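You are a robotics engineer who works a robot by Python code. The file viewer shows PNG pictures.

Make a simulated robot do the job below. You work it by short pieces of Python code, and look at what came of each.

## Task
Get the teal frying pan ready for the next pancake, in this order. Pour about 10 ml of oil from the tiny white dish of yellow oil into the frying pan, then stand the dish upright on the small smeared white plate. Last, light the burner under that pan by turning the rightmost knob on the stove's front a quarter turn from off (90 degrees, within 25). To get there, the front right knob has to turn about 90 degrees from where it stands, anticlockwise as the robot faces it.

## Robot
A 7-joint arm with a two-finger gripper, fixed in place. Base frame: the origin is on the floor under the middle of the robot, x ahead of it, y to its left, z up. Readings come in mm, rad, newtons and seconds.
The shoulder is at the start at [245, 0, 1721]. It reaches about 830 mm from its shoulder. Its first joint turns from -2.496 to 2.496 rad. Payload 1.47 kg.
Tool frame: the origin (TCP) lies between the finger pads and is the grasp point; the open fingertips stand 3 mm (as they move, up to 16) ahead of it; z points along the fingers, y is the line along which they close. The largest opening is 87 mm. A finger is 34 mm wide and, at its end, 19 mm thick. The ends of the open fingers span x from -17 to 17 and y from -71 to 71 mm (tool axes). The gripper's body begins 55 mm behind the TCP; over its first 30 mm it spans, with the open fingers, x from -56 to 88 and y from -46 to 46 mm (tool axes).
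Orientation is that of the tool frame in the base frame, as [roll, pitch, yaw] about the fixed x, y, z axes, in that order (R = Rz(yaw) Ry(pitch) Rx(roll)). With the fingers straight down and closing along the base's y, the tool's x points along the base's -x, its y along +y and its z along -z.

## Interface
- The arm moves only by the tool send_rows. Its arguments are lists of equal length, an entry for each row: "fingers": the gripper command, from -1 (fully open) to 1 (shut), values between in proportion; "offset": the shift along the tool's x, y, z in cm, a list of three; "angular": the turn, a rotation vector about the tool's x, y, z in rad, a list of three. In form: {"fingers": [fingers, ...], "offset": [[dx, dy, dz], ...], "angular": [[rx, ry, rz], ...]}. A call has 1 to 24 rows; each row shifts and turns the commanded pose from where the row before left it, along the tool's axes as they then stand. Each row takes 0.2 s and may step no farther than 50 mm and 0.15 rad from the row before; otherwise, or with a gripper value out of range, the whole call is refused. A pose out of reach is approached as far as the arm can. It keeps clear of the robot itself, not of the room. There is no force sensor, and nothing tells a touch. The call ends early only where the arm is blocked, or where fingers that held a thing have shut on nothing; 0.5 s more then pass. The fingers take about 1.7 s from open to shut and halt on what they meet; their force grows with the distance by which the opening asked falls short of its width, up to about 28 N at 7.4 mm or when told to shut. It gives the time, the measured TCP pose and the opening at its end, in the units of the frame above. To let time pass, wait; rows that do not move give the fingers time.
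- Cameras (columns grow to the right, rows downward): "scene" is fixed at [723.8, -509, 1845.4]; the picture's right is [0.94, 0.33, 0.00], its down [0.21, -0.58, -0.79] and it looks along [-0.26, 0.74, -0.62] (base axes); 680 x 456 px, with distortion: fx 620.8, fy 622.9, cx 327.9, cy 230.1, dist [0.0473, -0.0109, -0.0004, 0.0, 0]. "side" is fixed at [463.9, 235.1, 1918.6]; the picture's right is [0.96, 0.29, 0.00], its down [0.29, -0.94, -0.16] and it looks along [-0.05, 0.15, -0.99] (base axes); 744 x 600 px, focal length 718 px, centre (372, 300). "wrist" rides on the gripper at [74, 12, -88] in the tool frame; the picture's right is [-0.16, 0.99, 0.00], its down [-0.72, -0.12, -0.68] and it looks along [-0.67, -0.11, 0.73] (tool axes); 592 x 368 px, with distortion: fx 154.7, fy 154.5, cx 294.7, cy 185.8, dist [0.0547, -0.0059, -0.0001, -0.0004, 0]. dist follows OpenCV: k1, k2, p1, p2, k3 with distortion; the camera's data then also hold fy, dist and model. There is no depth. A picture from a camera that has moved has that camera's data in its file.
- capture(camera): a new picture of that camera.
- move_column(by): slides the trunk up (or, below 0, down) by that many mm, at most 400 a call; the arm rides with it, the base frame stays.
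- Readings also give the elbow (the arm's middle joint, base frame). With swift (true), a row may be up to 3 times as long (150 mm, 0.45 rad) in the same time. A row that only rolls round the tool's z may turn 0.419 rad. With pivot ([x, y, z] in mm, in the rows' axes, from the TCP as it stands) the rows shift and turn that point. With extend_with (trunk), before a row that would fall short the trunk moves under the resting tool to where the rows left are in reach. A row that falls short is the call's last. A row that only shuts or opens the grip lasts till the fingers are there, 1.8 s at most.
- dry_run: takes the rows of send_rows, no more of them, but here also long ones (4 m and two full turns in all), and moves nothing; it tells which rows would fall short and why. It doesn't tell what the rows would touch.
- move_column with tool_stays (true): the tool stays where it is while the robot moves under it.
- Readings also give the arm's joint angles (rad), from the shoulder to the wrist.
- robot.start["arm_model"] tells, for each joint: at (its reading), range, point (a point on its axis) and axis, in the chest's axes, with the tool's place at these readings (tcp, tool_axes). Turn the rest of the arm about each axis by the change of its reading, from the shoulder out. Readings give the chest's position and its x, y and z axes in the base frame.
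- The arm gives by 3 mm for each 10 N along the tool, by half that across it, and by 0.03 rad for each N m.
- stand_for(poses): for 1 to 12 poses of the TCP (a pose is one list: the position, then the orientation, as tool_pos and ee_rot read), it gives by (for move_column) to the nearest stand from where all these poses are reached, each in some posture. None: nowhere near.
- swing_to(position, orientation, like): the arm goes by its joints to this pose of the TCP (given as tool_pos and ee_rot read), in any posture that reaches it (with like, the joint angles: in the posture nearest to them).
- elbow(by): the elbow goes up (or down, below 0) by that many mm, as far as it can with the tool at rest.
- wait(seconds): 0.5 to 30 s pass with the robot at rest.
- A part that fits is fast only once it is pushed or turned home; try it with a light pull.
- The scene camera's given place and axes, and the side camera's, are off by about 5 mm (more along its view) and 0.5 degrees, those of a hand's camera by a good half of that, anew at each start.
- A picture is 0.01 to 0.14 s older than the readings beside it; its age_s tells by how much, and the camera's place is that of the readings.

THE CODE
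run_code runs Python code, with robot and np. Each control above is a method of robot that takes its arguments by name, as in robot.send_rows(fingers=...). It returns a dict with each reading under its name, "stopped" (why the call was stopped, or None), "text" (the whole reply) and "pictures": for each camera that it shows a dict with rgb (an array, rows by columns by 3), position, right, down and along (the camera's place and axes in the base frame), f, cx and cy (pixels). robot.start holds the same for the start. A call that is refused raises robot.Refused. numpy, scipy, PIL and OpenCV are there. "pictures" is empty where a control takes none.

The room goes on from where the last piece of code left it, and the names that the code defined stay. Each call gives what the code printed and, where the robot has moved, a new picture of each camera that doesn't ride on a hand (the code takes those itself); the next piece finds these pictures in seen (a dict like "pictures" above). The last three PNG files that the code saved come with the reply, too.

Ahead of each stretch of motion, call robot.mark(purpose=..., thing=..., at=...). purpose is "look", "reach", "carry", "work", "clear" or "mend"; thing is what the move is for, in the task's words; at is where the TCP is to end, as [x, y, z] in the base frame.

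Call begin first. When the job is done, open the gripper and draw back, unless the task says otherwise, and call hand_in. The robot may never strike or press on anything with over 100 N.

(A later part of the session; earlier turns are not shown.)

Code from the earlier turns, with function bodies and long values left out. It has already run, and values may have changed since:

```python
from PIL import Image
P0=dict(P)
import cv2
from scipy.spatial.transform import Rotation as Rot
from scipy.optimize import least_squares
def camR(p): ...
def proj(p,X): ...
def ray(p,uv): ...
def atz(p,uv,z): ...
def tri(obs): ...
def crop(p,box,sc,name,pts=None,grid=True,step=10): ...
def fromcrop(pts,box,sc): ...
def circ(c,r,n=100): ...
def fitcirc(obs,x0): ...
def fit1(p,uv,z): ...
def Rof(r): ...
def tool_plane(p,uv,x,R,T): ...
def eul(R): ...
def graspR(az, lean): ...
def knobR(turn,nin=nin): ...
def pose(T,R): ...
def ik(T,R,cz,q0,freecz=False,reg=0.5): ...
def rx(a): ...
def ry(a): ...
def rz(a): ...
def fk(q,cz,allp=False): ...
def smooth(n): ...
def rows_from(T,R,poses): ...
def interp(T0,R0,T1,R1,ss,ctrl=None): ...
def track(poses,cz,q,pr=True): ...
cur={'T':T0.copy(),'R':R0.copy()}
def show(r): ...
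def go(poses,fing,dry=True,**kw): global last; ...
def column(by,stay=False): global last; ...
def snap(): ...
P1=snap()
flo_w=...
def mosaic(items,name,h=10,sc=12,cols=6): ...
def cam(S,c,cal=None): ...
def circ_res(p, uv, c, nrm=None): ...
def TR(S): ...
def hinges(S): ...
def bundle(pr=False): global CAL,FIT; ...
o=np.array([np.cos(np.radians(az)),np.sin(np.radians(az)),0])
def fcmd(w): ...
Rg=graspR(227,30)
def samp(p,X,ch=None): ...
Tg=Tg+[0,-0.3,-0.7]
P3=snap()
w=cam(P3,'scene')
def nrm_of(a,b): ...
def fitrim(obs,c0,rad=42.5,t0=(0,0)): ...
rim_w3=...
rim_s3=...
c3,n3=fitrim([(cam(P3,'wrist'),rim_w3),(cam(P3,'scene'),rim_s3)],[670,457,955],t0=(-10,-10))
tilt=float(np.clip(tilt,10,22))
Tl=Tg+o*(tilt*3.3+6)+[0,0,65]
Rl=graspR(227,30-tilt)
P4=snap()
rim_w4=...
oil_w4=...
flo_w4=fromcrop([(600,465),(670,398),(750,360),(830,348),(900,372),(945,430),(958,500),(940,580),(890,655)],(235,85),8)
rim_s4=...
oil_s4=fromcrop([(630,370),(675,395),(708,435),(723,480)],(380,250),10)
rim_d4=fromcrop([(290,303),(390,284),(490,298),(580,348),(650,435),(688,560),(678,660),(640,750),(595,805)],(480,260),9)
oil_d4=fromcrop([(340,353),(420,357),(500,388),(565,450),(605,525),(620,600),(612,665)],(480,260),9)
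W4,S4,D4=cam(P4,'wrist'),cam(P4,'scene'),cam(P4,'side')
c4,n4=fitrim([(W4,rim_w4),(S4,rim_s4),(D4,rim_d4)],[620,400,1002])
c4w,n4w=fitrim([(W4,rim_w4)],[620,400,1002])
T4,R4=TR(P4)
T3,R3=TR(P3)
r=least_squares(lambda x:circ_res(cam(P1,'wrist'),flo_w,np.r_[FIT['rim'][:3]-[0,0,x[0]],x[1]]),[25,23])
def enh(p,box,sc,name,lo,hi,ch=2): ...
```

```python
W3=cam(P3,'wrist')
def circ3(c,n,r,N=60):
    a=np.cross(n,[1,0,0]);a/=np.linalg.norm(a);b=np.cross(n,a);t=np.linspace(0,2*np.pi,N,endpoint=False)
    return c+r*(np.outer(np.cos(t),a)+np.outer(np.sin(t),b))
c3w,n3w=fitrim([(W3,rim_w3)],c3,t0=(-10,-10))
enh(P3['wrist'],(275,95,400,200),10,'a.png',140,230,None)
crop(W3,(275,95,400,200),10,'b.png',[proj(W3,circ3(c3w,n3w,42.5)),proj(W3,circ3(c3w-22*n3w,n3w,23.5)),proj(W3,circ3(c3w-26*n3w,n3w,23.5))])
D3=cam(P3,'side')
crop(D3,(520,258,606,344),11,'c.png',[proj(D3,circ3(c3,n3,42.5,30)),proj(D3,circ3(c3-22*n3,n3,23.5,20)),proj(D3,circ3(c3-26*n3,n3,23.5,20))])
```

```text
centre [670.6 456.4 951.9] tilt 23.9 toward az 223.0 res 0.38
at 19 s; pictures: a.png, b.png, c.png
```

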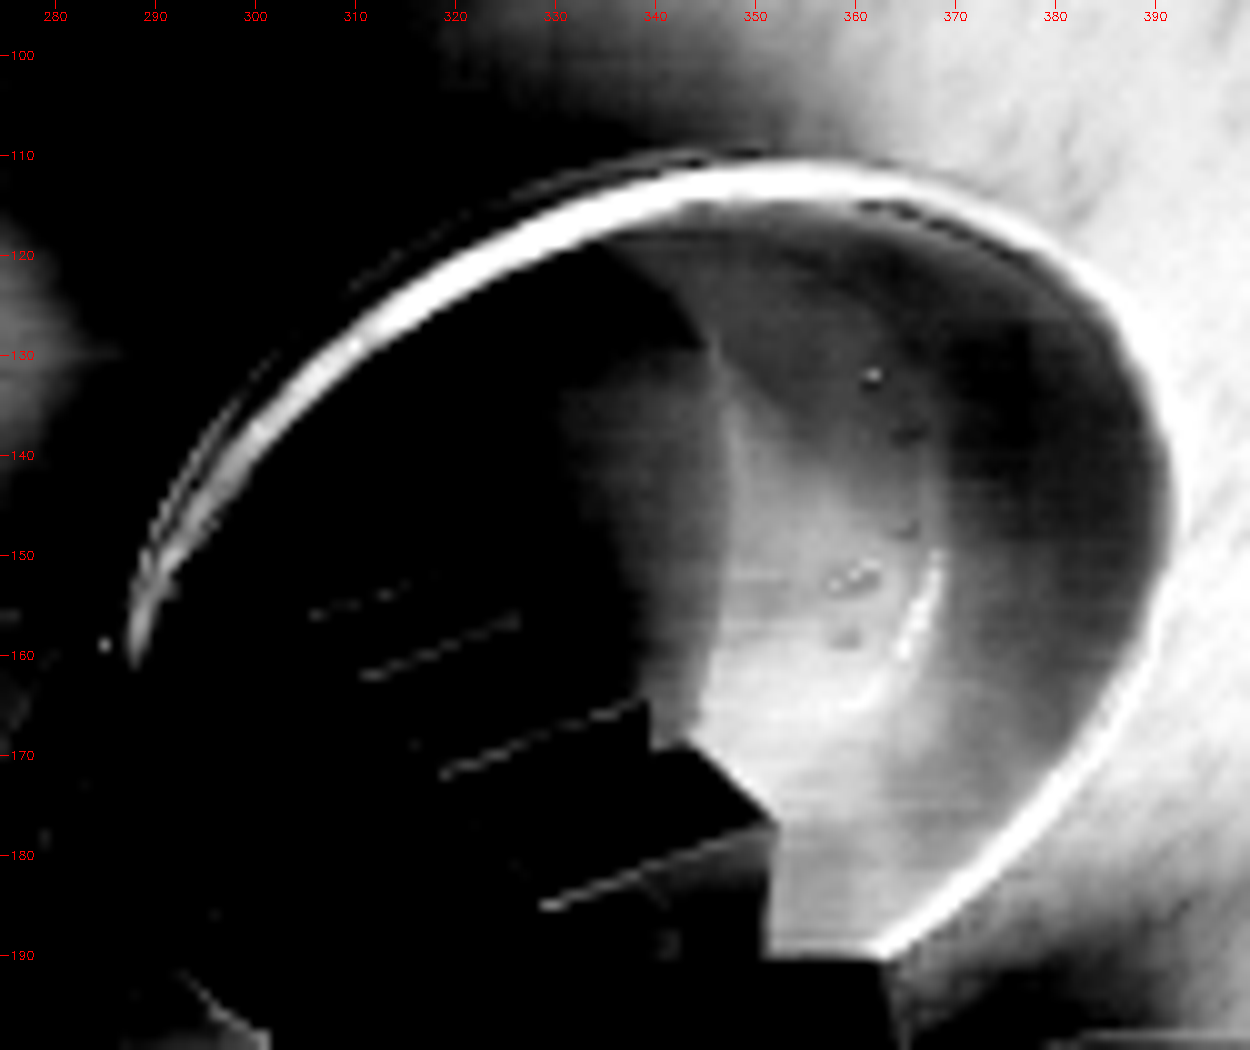

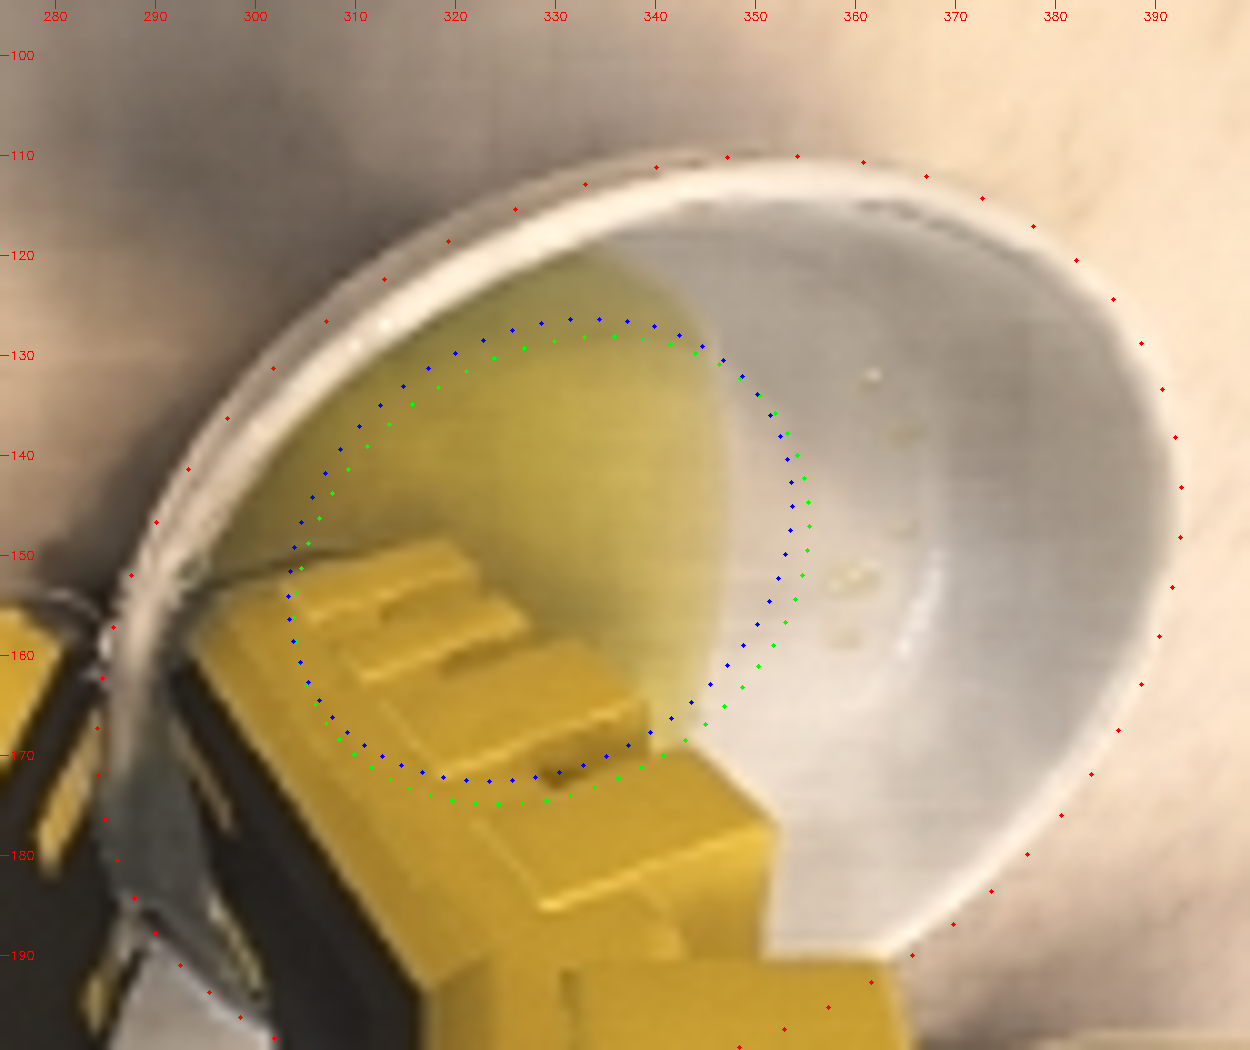

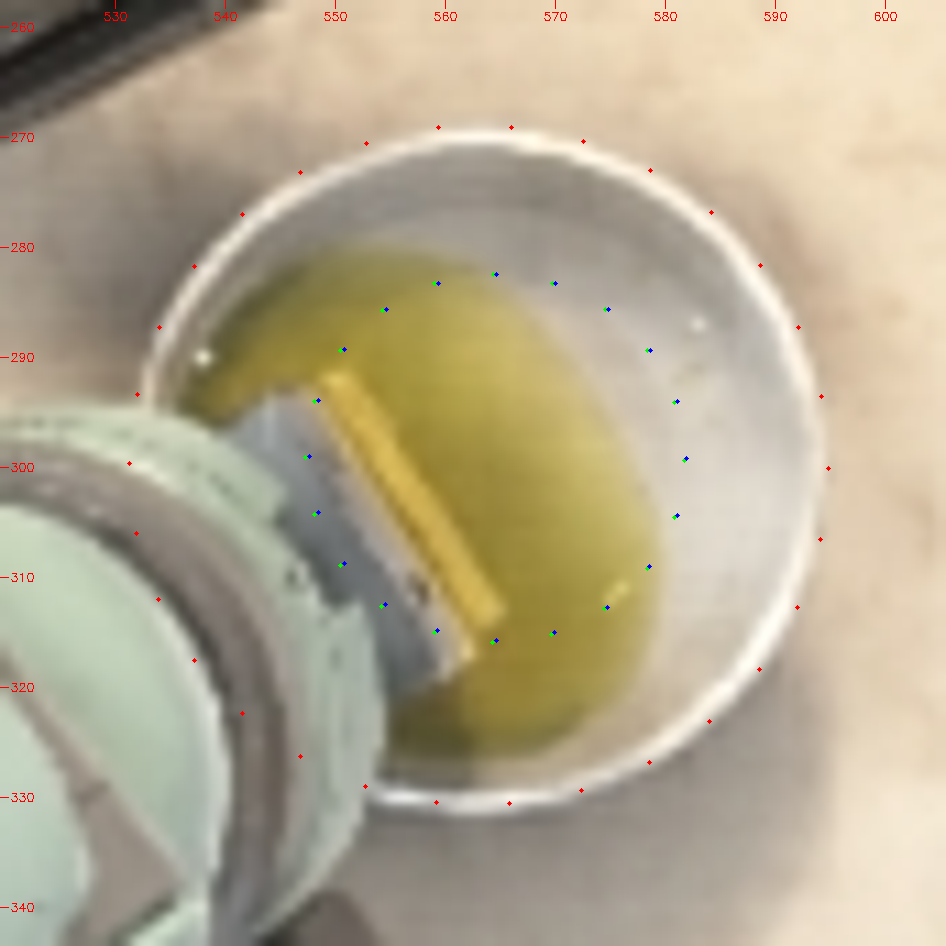

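```python
oil_w3=fromcrop([(600,243),(650,272),(690,310),(715,370),(728,440),(728,520),(718,600),(703,680),(690,730)],(275,95),10)
oil_d3=fromcrop([(185,365),(215,310),(270,262),(330,240),(390,236),(450,250),(510,282),(565,345),(610,415),(645,490),(663,560),(662,625),(635,690),(585,738),(520,762),(450,765),(400,757)],(520,258),11)
oil_s3=fromcrop([(720,510),(770,535),(815,575),(848,625),(865,675)],(405,250),12)
S3=cam(P3,'scene')
rim_d3=fromcrop([(143,385),(185,275),(260,195),(360,143),(470,127),(590,148),(690,205),(770,300),(822,450),(810,590),(750,695),(650,775),(560,805),(470,815),(375,803)],(520,258),11)
c3f,n3f=fitrim([(S3,rim_s3),(D3,rim_d3)],c3,t0=(-10,-10))
def rd(X,c,n):
    d=X-c;h=d@n;return np.c_[np.linalg.norm(d-np.outer(h,n),axis=1),-h]
def plot(sets,name,W=500,H=400):
    ims=[]
    for title,ss in sets:
        a=np.full((H,W,3),255,np.uint8)
        for r_ in range(0,46,5): cv2.line(a,(r_*11,0),(r_*11,H),(220,220,220));cv2.putText(a,str(r_),(r_*11,H-5),0,.4,(0,0,0))
        for d_ in range(0,31,5): cv2.line(a,(0,20+d_*11),(W,20+d_*11),(220,220,220));cv2.putText(a,str(d_),(0,20+d_*11),0,.4,(0,0,0))
        for col,pp in zip([(255,0,0),(0,160,0),(0,0,255),(0,0,0),(255,0,255),(0,200,200),(200,150,0)],ss):
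            for r_,d_ in pp: cv2.circle(a,(int(r_*11),int(20+d_*11)),2,col,-1)
        cv2.putText(a,title,(100,40),0,.6,(0,0,0));ims.append(a)
    while len(ims)%3: ims.append(ims[0]*0)
    Image.fromarray(np.vstack([np.hstack(ims[i:i+3]) for i in range(0,len(ims),3)])).save(name)
plot([(str(h),[rd(atz(W3,oil_w3,c3w[2]+h),c3w,n3w),rd(atz(D3,oil_d3,c3[2]+h),c3,n3),rd(atz(S3,oil_s3,c3[2]+h),c3,n3),[(35.1,12.9),(40,0)]]) for h in [-13,-14,-15,-16,-17,-18]],'a.png')
```

```text
centre [669.8 454.8 954. ] tilt 22.7 toward az 230.0 res 0.39
at 19 s; pictures: a.png
```

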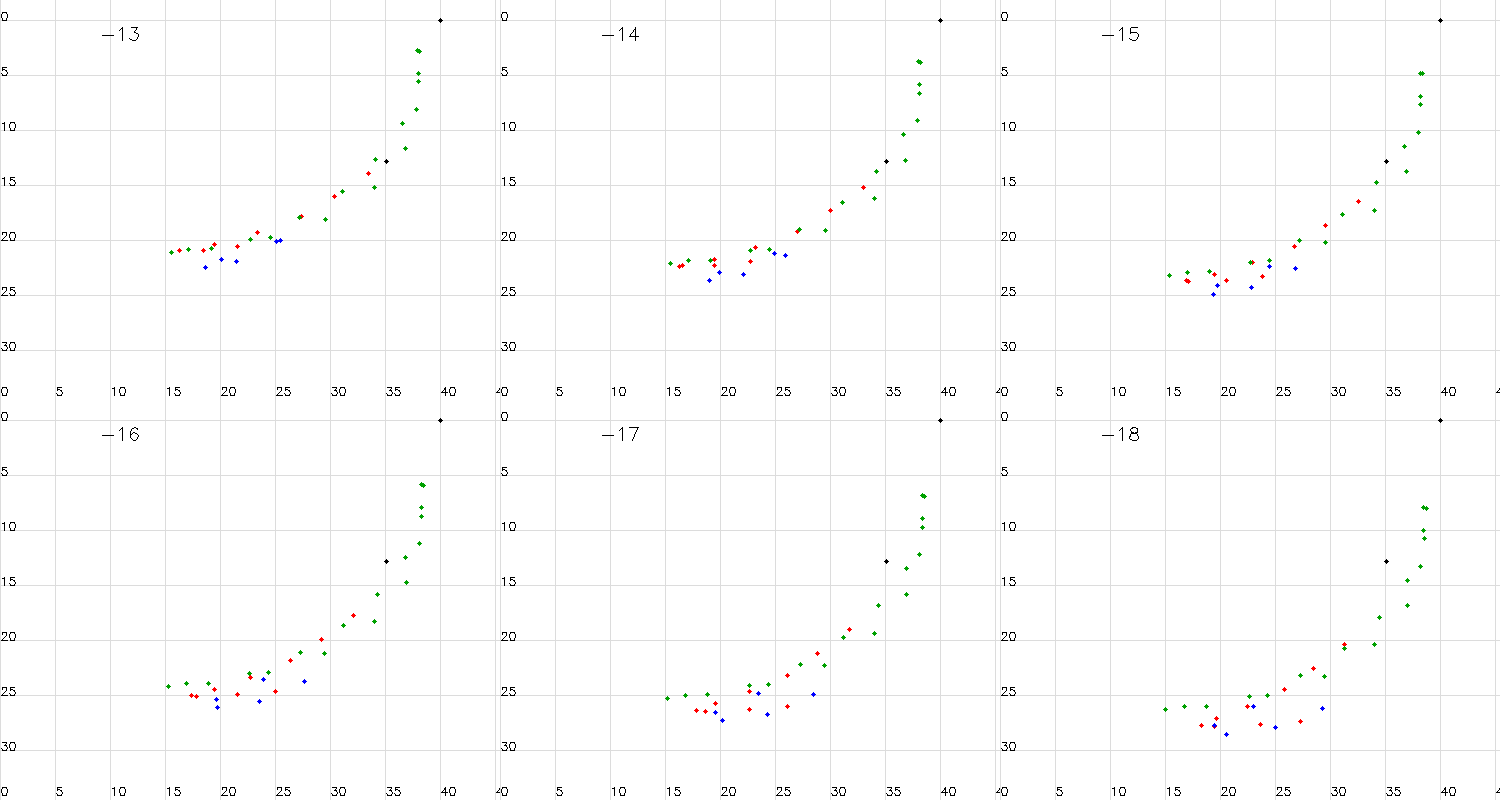

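```python
from scipy.interpolate import PchipInterpolator
PR=np.array([0,8,15,19,23.5,26.5,30,33,35.1,37.2,38.6,40.0]);PD=np.array([23.8,23.6,23.1,22.6,21.4,20.1,18.1,15.6,13.1,9.3,5.2,-0.5])
prof=PchipInterpolator(PR,PD)
GX,GY=np.meshgrid(np.arange(-40,40.01,.4),np.arange(-40,40.01,.4));GR=np.hypot(GX,GY);M=GR<40;GX,GY,GR=GX[M],GY[M],GR[M]
def vol(th,h,prof=None,GD=None):
    GD=(prof or globals()['prof'])(GR) if GD is None else GD;t=np.radians(th)
    top=(h+GX*np.sin(t))/np.cos(t)
    return np.clip(top+GD,0,None).sum()*.16/1000
print('V0',vol(0,-12.9),[(h,round(vol(24,h),1)) for h in [-13,-14,-15,-16]])
for th in range(20,42,2):
    lip=-40.5*np.sin(np.radians(th))+.5
    print(th,[round(vol(th,lip+e),1) for e in [0,1,2]])
DCT=(c4w-T4)@R4;DNT=n4w@R4   # dish in the tool frame
def dishpose(azg,pdir,th,lip):
    R=graspR(azg,7.3);n=R@DNT;ax=np.cross(n,[0,0,1.]);R=Rot.from_rotvec(ax/np.linalg.norm(ax)*np.arcsin(np.linalg.norm(ax))).as_matrix()@R
    d=np.array([np.cos(np.radians(pdir)),np.sin(np.radians(pdir)),0]);Q=Rot.from_rotvec(np.cross([0,0,1.],d)*np.radians(th)).as_matrix()
    R=Q@R;c=np.array(lip,float)-Q@d*41.5
    return c-R@DCT,R
qn=np.array(last['joint angles'])
for cz in [1320,1370]:
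  for azg,pd in [(227,137),(240,150),(227,100)]:
    print(cz,azg,pd)
    Ta,Ra=dishpose(azg,pd,0,[392,470,1035])
    q1=track(interp(cur['T']+[0,0,cz-1268],cur['R'],Ta,Ra,[.25,.5,.75,1]),cz,qn)
    q1=track([dishpose(azg,pd,t,[392,470,1035-t*.9]) for t in [8,16,24,30,35]],cz,q1)
```

```text
V0 27.856389379602238 [(-13, np.float64(31.4)), (-14, np.float64(27.9)), (-15, np.float64(24.5)), (-16, np.float64(21.3))]
20 [np.float64(28.9), np.float64(32.6), np.float64(36.5)]
22 [np.float64(24.9), np.float64(28.4), np.float64(32.0)]
24 [np.float64(21.4), np.float64(24.6), np.float64(28.0)]
26 [np.float64(18.3), np.float64(21.2), np.float64(24.4)]
28 [np.float64(15.6), np.float64(18.3), np.float64(21.2)]
30 [np.float64(13.4), np.float64(15.8), np.float64(18.5)]
32 [np.float64(11.4), np.float64(13.6), np.float64(16.1)]
34 [np.float64(9.7), np.float64(11.7), np.float64(14.0)]
36 [np.float64(8.2), np.float64(10.1), np.float64(12.2)]
38 [np.float64(6.9), np.float64(8.7), np.float64(10.6)]
40 [np.float64(5.8), np.float64(7.4), np.float64(9.2)]
1320 227 137
[ 543.  383. 1052.] 0.0 [-0.13  0.46 -0.53  0.11 -0.2  -0.59  1.88] elbow [ 456.  215. 1248.] low 1230.0
[ 494.  394. 1047.] 0.0 [-0.13  0.4  -0.63  0.15 -0.42 -0.63  1.93] elbow [ 416.  223. 1231.] low 1208.0
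[ 444.  404. 1043.] 0.0 [-0.37  0.31 -0.63  0.24 -0.76 -0.68  1.82] elbow [ 356.  244. 1207.] low 1178.0
[ 395.  414. 1038.] 3.6 [-0.54  0.28 -0.63  0.28 -0.88 -0.68  1.84] elbow [ 311.  254. 1198.] low 1169.0
[ 394.  415. 1036.] 1.8 [-0.52  0.32 -0.63  0.22 -0.85 -0.68  1.98] elbow [ 315.  261. 1207.] low 1181.0
[ 393.  416. 1035.] 0.0 [-0.55  0.38 -0.6   0.16 -0.75 -0.68  2.13] elbow [ 316.  272. 1217.] low 1198.0
[ 392.  417. 1033.] 0.0 [-0.68  0.42 -0.53  0.12 -0.67 -0.68  2.22] elbow [ 309.  290. 1225.] low 1212.0
[ 390.  419. 1031.] 0.0 [-0.84  0.45 -0.45  0.09 -0.64 -0.68  2.25] elbow [ 297.  305. 1227.] low 1219.0
[ 388.  420. 1029.] 0.0 [-1.    0.46 -0.36  0.07 -0.64 -0.68  2.25] elbow [ 283.  319. 1226.] low 1219.0
1320 240 150
[ 546.  384. 1052.] 0.0 [-0.15  0.47 -0.52  0.11 -0.18 -0.59  1.81] elbow [ 459.  215. 1248.] low 1231.0
[ 500.  395. 1047.] 0.0 [-0.08  0.45 -0.62  0.1  -0.24 -0.59  1.87] elbow [ 433.  218. 1245.] low 1226.0
[ 454.  405. 1043.] 0.0 [-0.28  0.33 -0.63  0.21 -0.63 -0.66  1.7 ] elbow [ 376.  239. 1213.] low 1185.0
[ 408.  416. 1038.] 0.0 [-0.45  0.3  -0.63  0.26 -0.77 -0.68  1.64] elbow [ 333.  251. 1202.] low 1173.0
[ 407.  417. 1036.] 0.0 [-0.53  0.31 -0.61  0.24 -0.86 -0.68  1.68] elbow [ 318.  260. 1203.] low 1177.0
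[ 405.  418. 1035.] 0.0 [-0.62  0.33 -0.59  0.22 -0.93 -0.68  1.74] elbow [ 304.  269. 1202.] low 1179.0
[ 403.  419. 1033.] 0.0 [-0.72  0.35 -0.55  0.19 -0.97 -0.68  1.8 ] elbow [ 290.  279. 1200.] low 1182.0
[ 402.  420. 1031.] 0.0 [-0.81  0.36 -0.51  0.17 -0.98 -0.68  1.85] elbow [ 280.  287. 1198.] low 1184.0
[ 400.  421. 1029.] 0.0 [-0.89  0.38 -0.46  0.16 -0.99 -0.68  1.89] elbow [ 271.  295. 1196.] low 1186.0
1320 227 100
[ 537.  380. 1052.] 0.0 [-0.08  0.46 -0.57  0.11 -0.22 -0.59  1.9 ] elbow [ 452.  211. 1248.] low 1229.0
[ 482.  387. 1047.] 0.0 [-0.25  0.33 -0.63  0.23 -0.7  -0.68  1.77] elbow [ 385.  232. 1213.] low 1183.0
[ 427.  394. 1043.] 9.7 [-0.52  0.26 -0.63  0.31 -0.98 -0.68  1.68] elbow [ 318.  247. 1194.] low 1163.0
[ 372.  402. 1038.] 10.7 [-0.75  0.23 -0.63  0.35 -1.12 -0.68  1.69] elbow [ 264.  249. 1188.] low 1156.0
[ 372.  403. 1040.] 12.1 [-0.42  0.4  -0.63  0.14 -0.45 -0.68  2.21] elbow [ 344.  264. 1231.] low 1210.0
[ 371.  405. 1041.] 0.0 [-0.49  0.46 -0.58  0.1  -0.29 -0.68  2.29] elbow [ 347.  277. 1248.] low 1231.0
[ 371.  408. 1042.] 0.0 [-0.79  0.52 -0.4   0.05 -0.16 -0.68  2.27] elbow [ 338.  310. 1264.] low 1252.0
[ 370.  412. 1043.] 0.1 [-1.21  0.53 -0.13  0.02 -0.2  -0.68  2.15] elbow [ 314.  337. 1269.] low 1253.0
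[ 370.  415. 1043.] 12.1 [-1.4   0.53 -0.01  0.01 -0.26 -0.68  2.08] elbow [ 298.  343. 1269.] low 1249.0
1370 227 137
[ 543.  383. 1089.] 0.0 [-0.13  0.45 -0.53  0.1  -0.23 -0.58  1.87] elbow [ 455.  215. 1290.] low 1275.0
[ 494.  394. 1072.] 0.0 [-0.11  0.38 -0.63  0.13 -0.45 -0.6   1.93] elbow [ 416.  221. 1268.] low 1252.0
[ 444.  404. 1055.] 0.0 [-0.33  0.28 -0.63  0.22 -0.78 -0.63  1.83] elbow [ 355.  240. 1237.] low 1217.0
[ 395.  414. 1038.] 0.0 [-0.48  0.24 -0.63  0.24 -0.9  -0.62  1.86] elbow [ 311.  247. 1223.] low 1205.0
[ 394.  415. 1036.] 0.0 [-0.58  0.28 -0.58  0.22 -0.89 -0.64  1.96] elbow [ 306.  259. 1224.] low 1210.0
[ 393.  416. 1035.] 0.0 [-0.7   0.32 -0.51  0.19 -0.84 -0.65  2.05] elbow [ 301.  274. 1226.] low 1216.0
[ 392.  417. 1033.] 0.0 [-0.86  0.36 -0.42  0.16 -0.78 -0.65  2.13] elbow [ 293.  291. 1229.] low 1224.0
[ 390.  419. 1031.] 0.0 [-1.01  0.39 -0.34  0.12 -0.71 -0.65  2.19] elbow [ 284.  306. 1233.] low 1229.0
[ 388.  420. 1029.] 0.0 [-1.19  0.42 -0.23  0.08 -0.65 -0.64  2.24] elbow [ 273.  321. 1238.] low 1220.0
1370 240 150
[ 546.  384. 1089.] 0.0 [-0.15  0.46 -0.52  0.1  -0.21 -0.58  1.81] elbow [ 458.  216. 1290.] low 1276.0
[ 500.  395. 1072.] 0.0 [-0.08  0.43 -0.62  0.09 -0.3  -0.57  1.86] elbow [ 431.  218. 1279.] low 1267.0
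[ 454.  405. 1055.] 0.0 [-0.24  0.31 -0.63  0.18 -0.66 -0.62  1.71] elbow [ 375.  235. 1243.] low 1225.0
[ 408.  416. 1038.] 0.0 [-0.39  0.26 -0.63  0.22 -0.79 -0.62  1.66] elbow [ 334.  244. 1226.] low 1210.0
[ 407.  417. 1036.] 0.0 [-0.48  0.28 -0.61  0.2  -0.87 -0.62  1.73] elbow [ 320.  254. 1227.] low 1213.0
[ 405.  418. 1035.] 0.0 [-0.58  0.3  -0.57  0.18 -0.92 -0.62  1.8 ] elbow [ 307.  264. 1226.] low 1215.0
[ 403.  419. 1033.] 0.0 [-0.7   0.32 -0.52  0.16 -0.95 -0.62  1.88] elbow [ 294.  276. 1224.] low 1218.0
[ 402.  420. 1031.] 0.0 [-0.81  0.34 -0.47  0.14 -0.94 -0.63  1.94] elbow [ 284.  285. 1222.] low 1219.0
[ 400.  421. 1029.] 0.0 [-0.92  0.36 -0.41  0.12 -0.93 -0.63  1.99] elbow [ 275.  294. 1221.] low 1216.0
1370 227 100
[ 537.  380. 1089.] 0.0 [-0.08  0.45 -0.57  0.1  -0.25 -0.58  1.89] elbow [ 451.  211. 1290.] low 1275.0
[ 482.  387. 1072.] 0.0 [-0.23  0.31 -0.63  0.21 -0.73 -0.65  1.77] elbow [ 383.  230. 1248.] low 1226.0
[ 427.  394. 1055.] 0.0 [-0.47  0.24 -0.63  0.28 -0.96 -0.65  1.7 ] elbow [ 321.  242. 1229.] low 1205.0
[ 372.  402. 1038.] 0.0 [-0.65  0.2  -0.63  0.31 -1.06 -0.64  1.75] elbow [ 273.  244. 1217.] low 1196.0
[ 372.  403. 1040.] 0.0 [-0.66  0.27 -0.56  0.26 -0.88 -0.68  1.91] elbow [ 294.  260. 1223.] low 1205.0
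[ 371.  405. 1041.] 0.0 [-0.64  0.36 -0.51  0.16 -0.56 -0.68  2.15] elbow [ 324.  278. 1246.] low 1235.0
[ 371.  408. 1042.] 0.0 [-0.92  0.44 -0.32  0.1  -0.32 -0.68  2.19] elbow [ 325.  310. 1262.] low 1258.0
[ 370.  412. 1043.] 3.1 [-1.38  0.49 -0.02  0.02 -0.22 -0.64  2.1 ] elbow [ 304.  338. 1283.] low 1254.0
[ 370.  415. 1043.] 17.0 [-1.4   0.49 -0.02  0.02 -0.25 -0.65  2.1 ] elbow [ 298.  338. 1282.] low 1253.0
at 19 s; pictures: none, as the robot has not moved
```

```python
AZG,PDIR=240,150
def pourpose(t): return dishpose(AZG,PDIR,t,[394,469,1035-t*1.0])
Ta,Ra=pourpose(0)
robot.mark(purpose='carry',thing='tiny white dish of yellow oil',at=[float(v) for v in Ta])
column(100.)
go(interp(cur['T'],cur['R'],Ta,Ra,smooth(14),ctrl=[[480,400,1080]]),1.0)
P5=snap()
robot.mark(purpose='work',thing='pour oil from the tiny white dish into the teal frying pan',at=[float(v) for v in pourpose(30)[0]])
go([pourpose(24*u) for u in smooth(12)],1.0)
P6=snap()
crop(P5['wrist'],(215,30,425,215),6,'a.png')
crop(P6['wrist'],(215,30,425,215),6,'b.png')
crop(P6['side'],(280,135,470,315),6,'c.png')
```

```text
None | time_s: 20.5 | tool_pos: [592.4, 371.3, 1102.4] | ee_rot: [3.005, 0.001, 2.394] | width: 0.0 | joint angles: [-0.255, 0.489, -0.387, 0.096, -0.101, -0.581, 1.747] | elbow: [484.8, 212.2, 1304.7] | trunk travel left (down, up): [-742.0, 498.0] | chest position: [0.8, 0.7, 1367.5] | chest axes: [[1.0, 0.0, 0.0001], [0.0, 1.0, -0.0001], [-0.0001, 0.0001, 1.0]]
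err [ 0.1 -1.6 -2.2] [-0.17  0.08  0.17]
None | time_s: 24.7 | tool_pos: [409.1, 415.0, 1036.9] | ee_rot: [3.016, -0.036, 2.615] | width: 0.0 | joint angles: [-0.543, 0.255, -0.56, 0.271, -0.785, -0.641, 1.587] | elbow: [322.3, 245.7, 1215.8] | joints allow a turn about the tool's z of: [1.396, -4.538] | trunk travel left (down, up): [-742.0, 498.0] | chest position: [0.7, 0.6, 1367.5] | chest axes: [[1.0, 0.0, -0.0001], [0.0, 1.0, -0.0001], [0.0001, 0.0001, 1.0]]
err [-0.4 -0.4 -1.1] [-0.05 -0.15 -0.17]
None | time_s: 27.8 | tool_pos: [404.6, 418.0, 1029.3] | ee_rot: [3.016, 0.377, 2.617] | width: 0.0 | joint angles: [-0.787, 0.307, -0.482, 0.197, -0.97, -0.634, 1.812] | elbow: [283.9, 278.7, 1214.1] | joints allow a turn about the tool's z of: [1.222, -5.236] | trunk travel left (down, up): [-742.0, 498.0] | chest position: [0.7, 0.7, 1367.3] | chest axes: [[1.0, 0.0, -0.0002], [0.0, 1.0, -0.0001], [0.0002, 0.0001, 1.0]]
err [-0.8  0.3 -0.8] [ 0.11  0.14 -0.04]
at 28 s; pictures: scene, side, a.png, b.png, c.png
```

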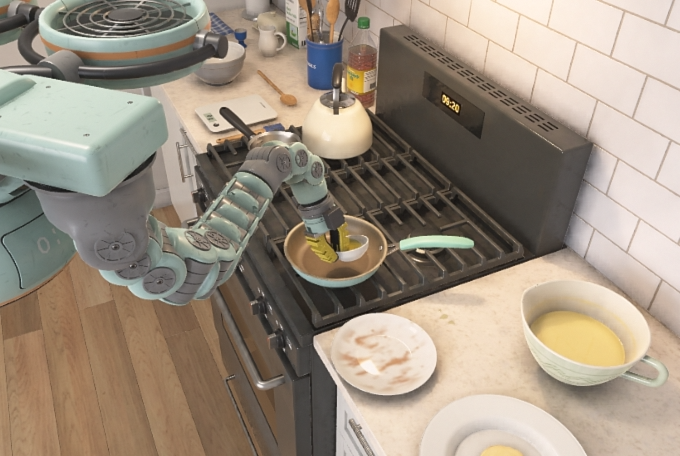

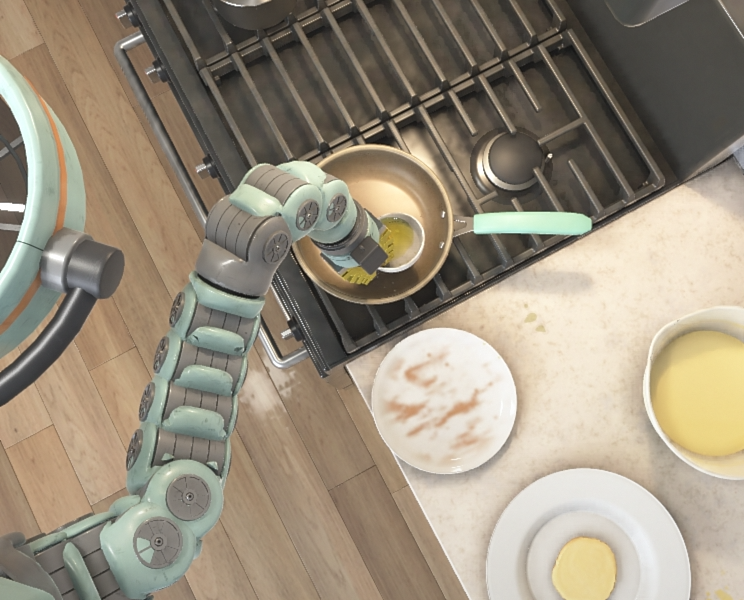

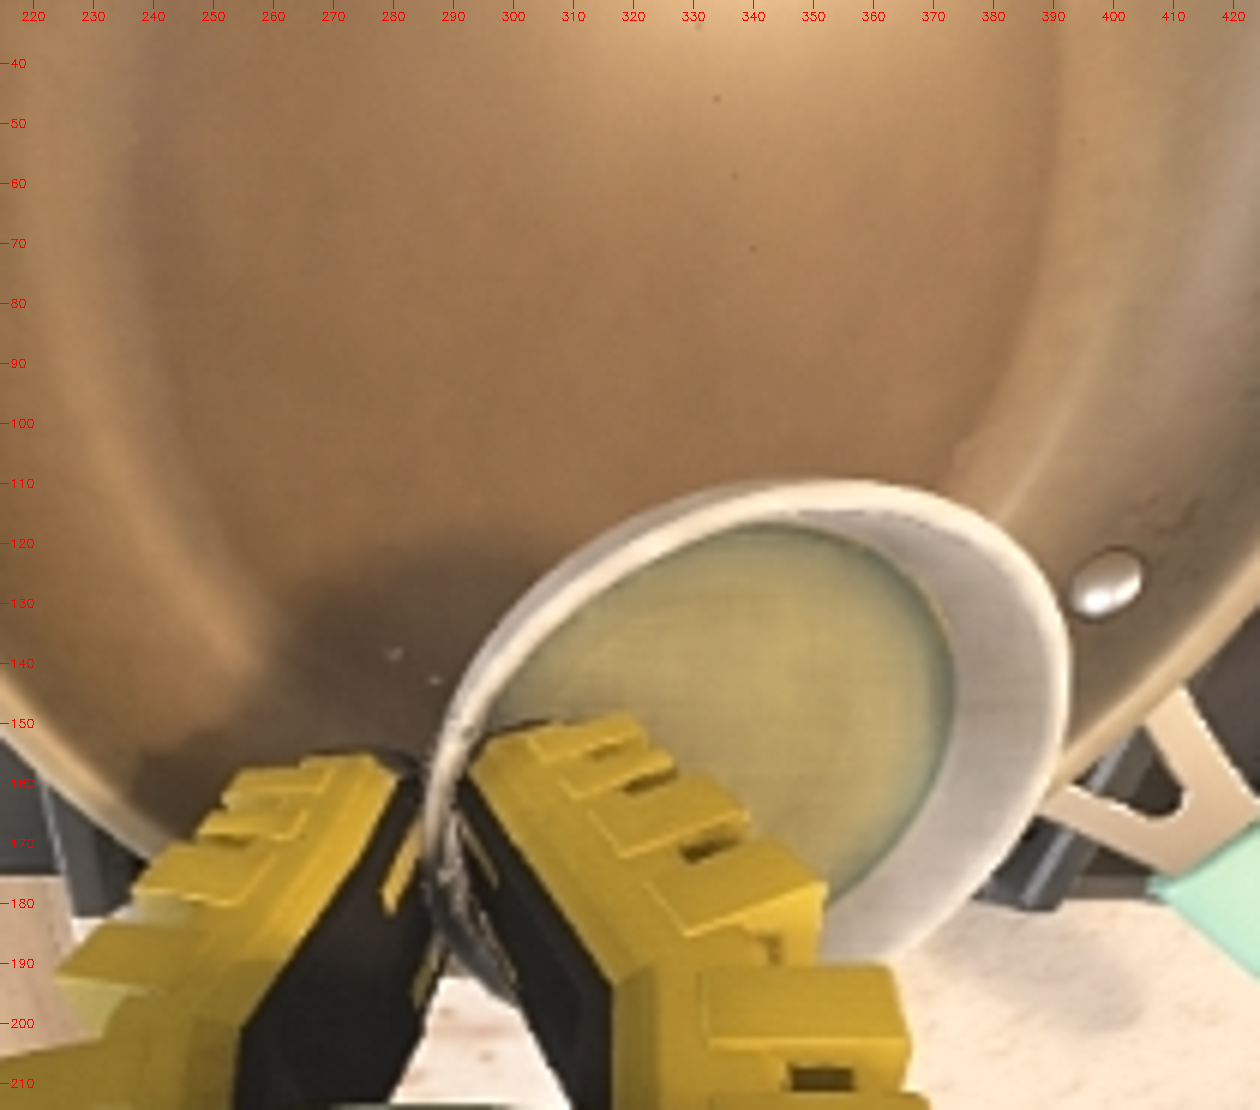

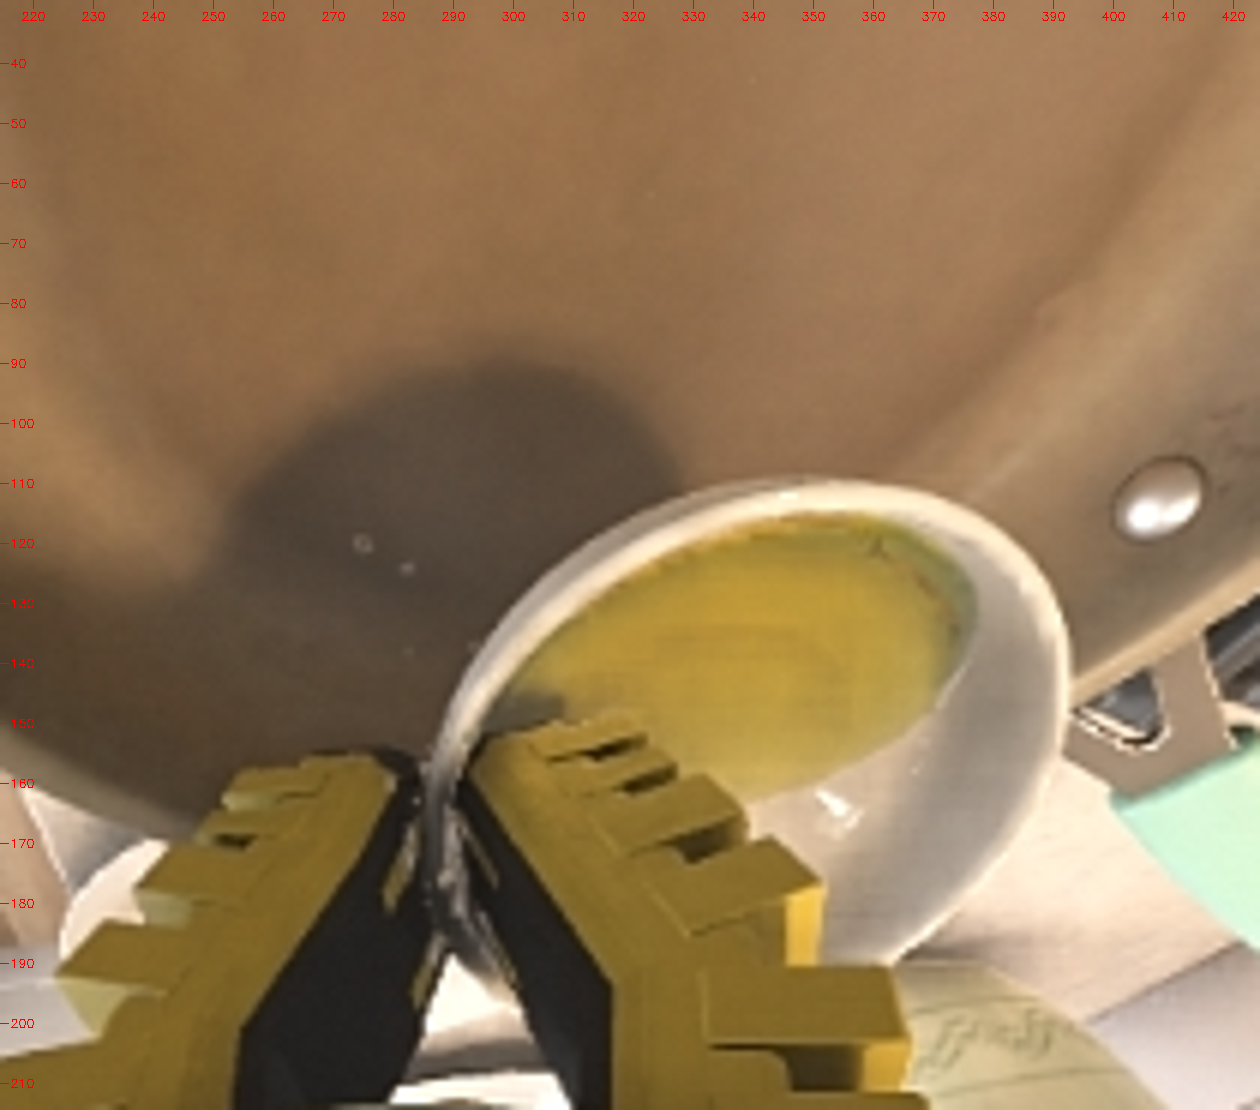

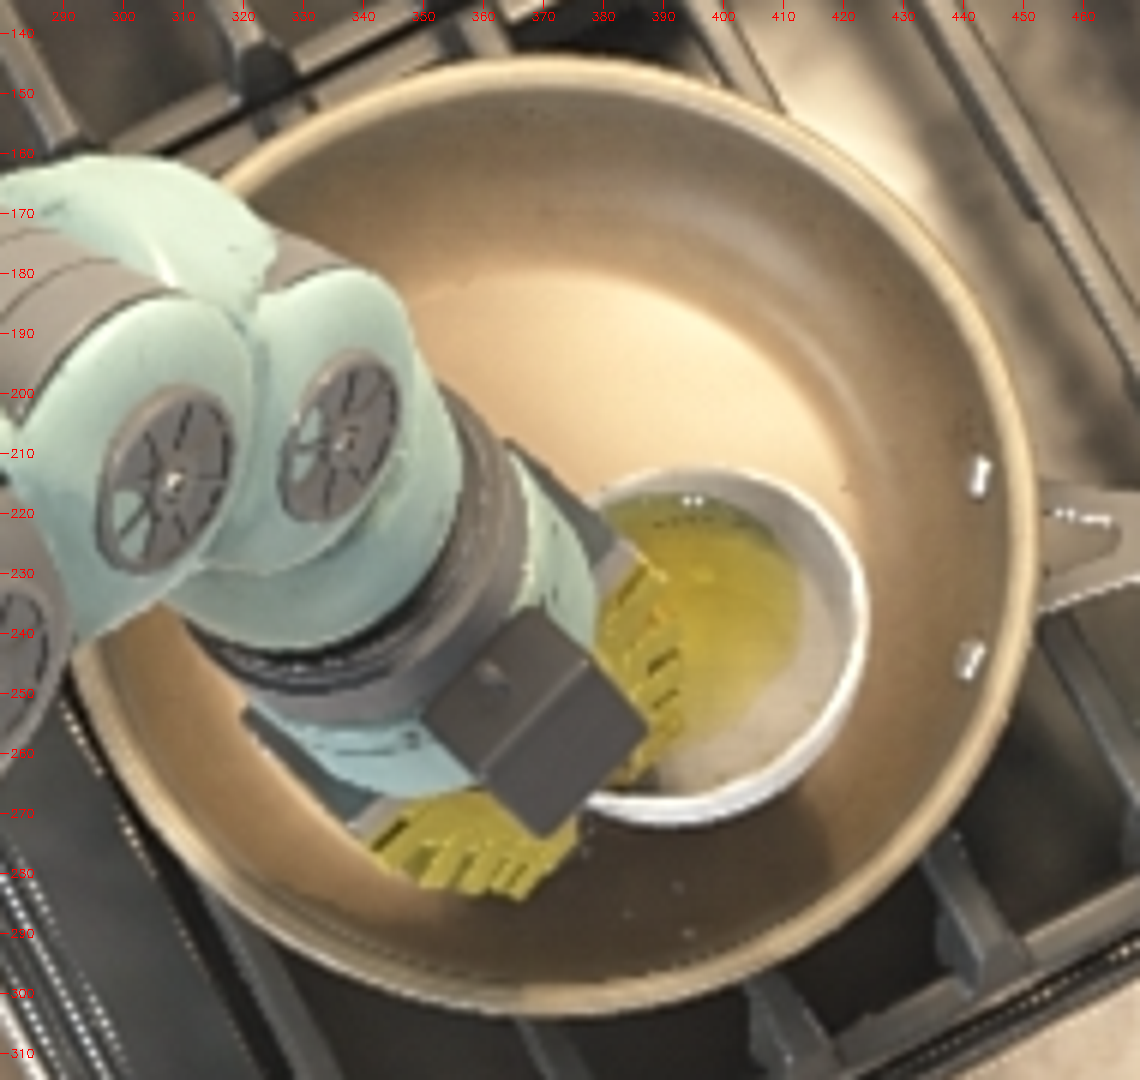

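```python
bw=(215,30,425,215)
rim_w6=fromcrop([(515,1003),(470,975),(437,920),(420,850),(423,780),(447,715),(490,640),(550,580),(630,527),(720,493),(830,477),(920,487),(990,520),(1040,572),(1068,640),(1072,710),(1055,785),(1015,855),(965,915),(905,958)],bw,6)
oil_w6=fromcrop([(880,520),(925,538),(960,570),(977,610),(968,655),(945,695),(915,730),(870,757),(820,780),(760,800)],bw,6)
rim_d6=fromcrop([(600,493),(690,466),(780,480),(840,530),(870,610),(858,690)],(280,135),6)
oil_d6=fromcrop([(625,500),(690,491),(750,510),(790,555),(804,610),(790,665),(755,705),(715,738),(675,760)],(280,135),6)
def outline(c,n,h,N=400):
    # points of the inner surface at world height c[2]+h
    th=np.arccos(n[2]);d=np.r_[n[:2],0];d=d/np.linalg.norm(d);ex=d*np.cos(th)-np.array([0,0,np.sin(th)]);ey=np.cross(n,ex)
    r=np.linspace(0,40,6000);x=(-prof(r)*np.cos(th)-h)/np.sin(th);m=abs(x)<=r;r,x=r[m],x[m];y=np.sqrt(r*r-x*x)
    r=np.r_[r,r[::-1]];x=np.r_[x,x[::-1]];y=np.r_[y,-y[::-1]]
    X=c+np.outer(x,ex)+np.outer(y,ey)-np.outer(prof(r),n);X=np.r_[X,X[:1]]
    sL=np.r_[0,np.cumsum(np.linalg.norm(np.diff(X,axis=0),axis=1))];u=np.linspace(0,sL[-1],N)
    return np.stack([np.interp(u,sL,X[:,i]) for i in range(3)],1)
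def fitlevel(p,uv,c,n):
    hs=np.arange(-21,-11,.05);E=[]
    for h in hs:
        try: q=proj(p,outline(c,n,h));E.append(np.sqrt(np.mean(np.min(((uv[:,None]-q[None])**2).sum(2),1))))
        except Exception: E.append(99)
    h=hs[np.argmin(E)];th=np.degrees(np.arccos(n[2]));print('h',h.round(2),'res',round(min(E),2),'tilt',th.round(1),'V',round(vol(th,h),1),'over lip',round(h+40.5*np.sin(np.radians(th))-.5,2));return h
W6,D6=cam(P6,'wrist'),cam(P6,'side');T6,R6=TR(P6)
c6,n6=fitrim([(W6,rim_w6)],T6+R6@DCT,t0=(-20,12));print(((c6-T6)@R6).round(1),(n6@R6).round(3))
fitlevel(W6,oil_w6,c6,n6);fitlevel(W6,oil_w6,T6+R6@DCT,R6@DNT)
def shiftrim(p,uv,c,n):
    r=least_squares(lambda x:circ_res(p,uv,np.r_[c+np.r_[x,0],42.5],n),[0,0]);print('shift',r.x.round(1),r.fun.std().round(2));return c+np.r_[r.x,0]
fitlevel(D6,oil_d6,shiftrim(D6,rim_d6,c6,n6),n6)
print('P3');fitlevel(W3,oil_w3,c3w,n3w);fitlevel(D3,oil_d3,shiftrim(D3,rim_d3,c3,n3),n3)
oil_w5=fromcrop([(770,521),(830,532),(885,558),(925,595),(950,645),(957,700),(945,760),(915,815),(875,862),(835,897),(560,612),(620,570),(690,535)],bw,6)
T5,R5=TR(P5);DCT6=(c6-T6)@R6;DNT6=n6@R6
print('P5');fitlevel(cam(P5,'wrist'),oil_w5[:10],T5+R5@DCT6,R5@DNT6)
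P7=snap()
crop(P7['wrist'],bw,6,'a.png')
```

```text
centre [ 424.6  451.4 1028.1] tilt 22.8 toward az 153.0 res 0.29
[-0.2 37.8  6.9] [ 0.021  0.105 -0.994]
h -14.9 res 1.17 tilt 22.8 V 24.4 over lip 0.3
h -15.1 res 0.78 tilt 23.8 V 24.1 over lip 0.72
shift [ 0.8 -2.5] 0.32
h -16.35 res 1.3 tilt 22.8 V 19.8 over lip -1.15
P3
h -14.45 res 0.48 tilt 23.9 V 26.3 over lip 1.49
shift [-0.2 -1. ] 0.39
h -14.1 res 0.63 tilt 24.0 V 27.5 over lip 1.85
P5
h -12.95 res 0.73 tilt 1.5 V 27.7 over lip -12.41
at 28 s; pictures: a.png
```

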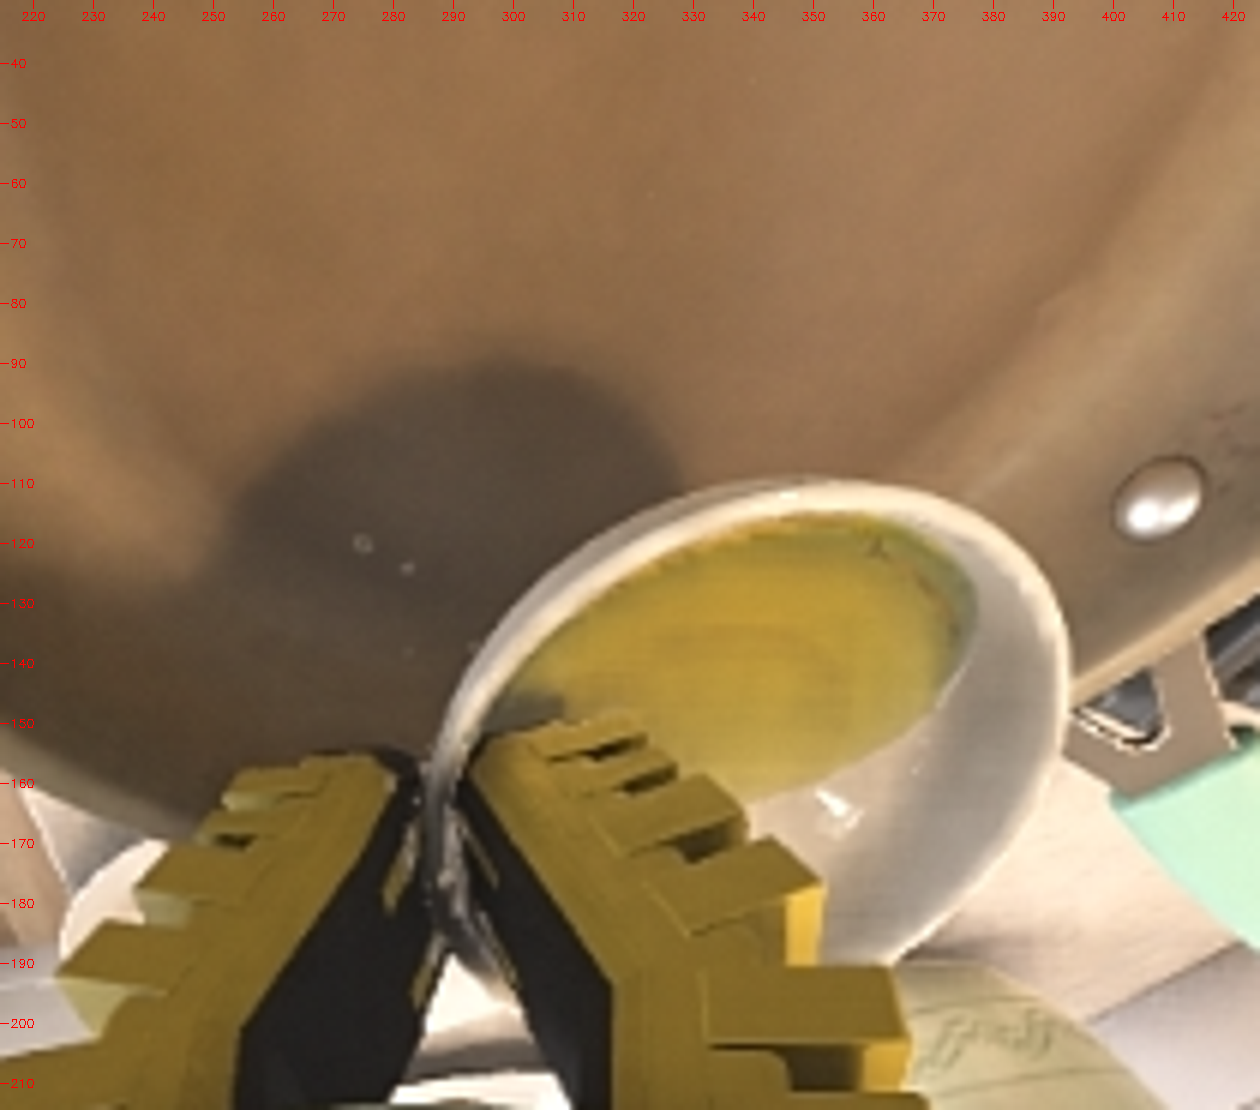

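```python
W7,D7,S7=cam(P7,'wrist'),cam(P7,'side'),cam(P7,'scene')
crop(W7,(275,95,400,200),10,'a.png',[proj(W7,circ3(c6,n6,42.5,40)),proj(W7,outline(c6,n6,-13.9,40)),proj(W7,outline(c6,n6,-16,40))])
cd=c6+[.8,-2.5,0]
crop(D7,(355,200,435,280),13,'b.png',[proj(D7,circ3(cd,n6,42.5,40)),proj(D7,outline(cd,n6,-13.9,40)),proj(D7,outline(cd,n6,-16,40))])
crop(S7,(300,210,390,280),13,'c.png',[proj(S7,circ3(c6,n6,42.5,40)),proj(S7,outline(c6,n6,-13.9,30))])
```

```text
at 28 s; pictures: a.png, b.png, c.png
```

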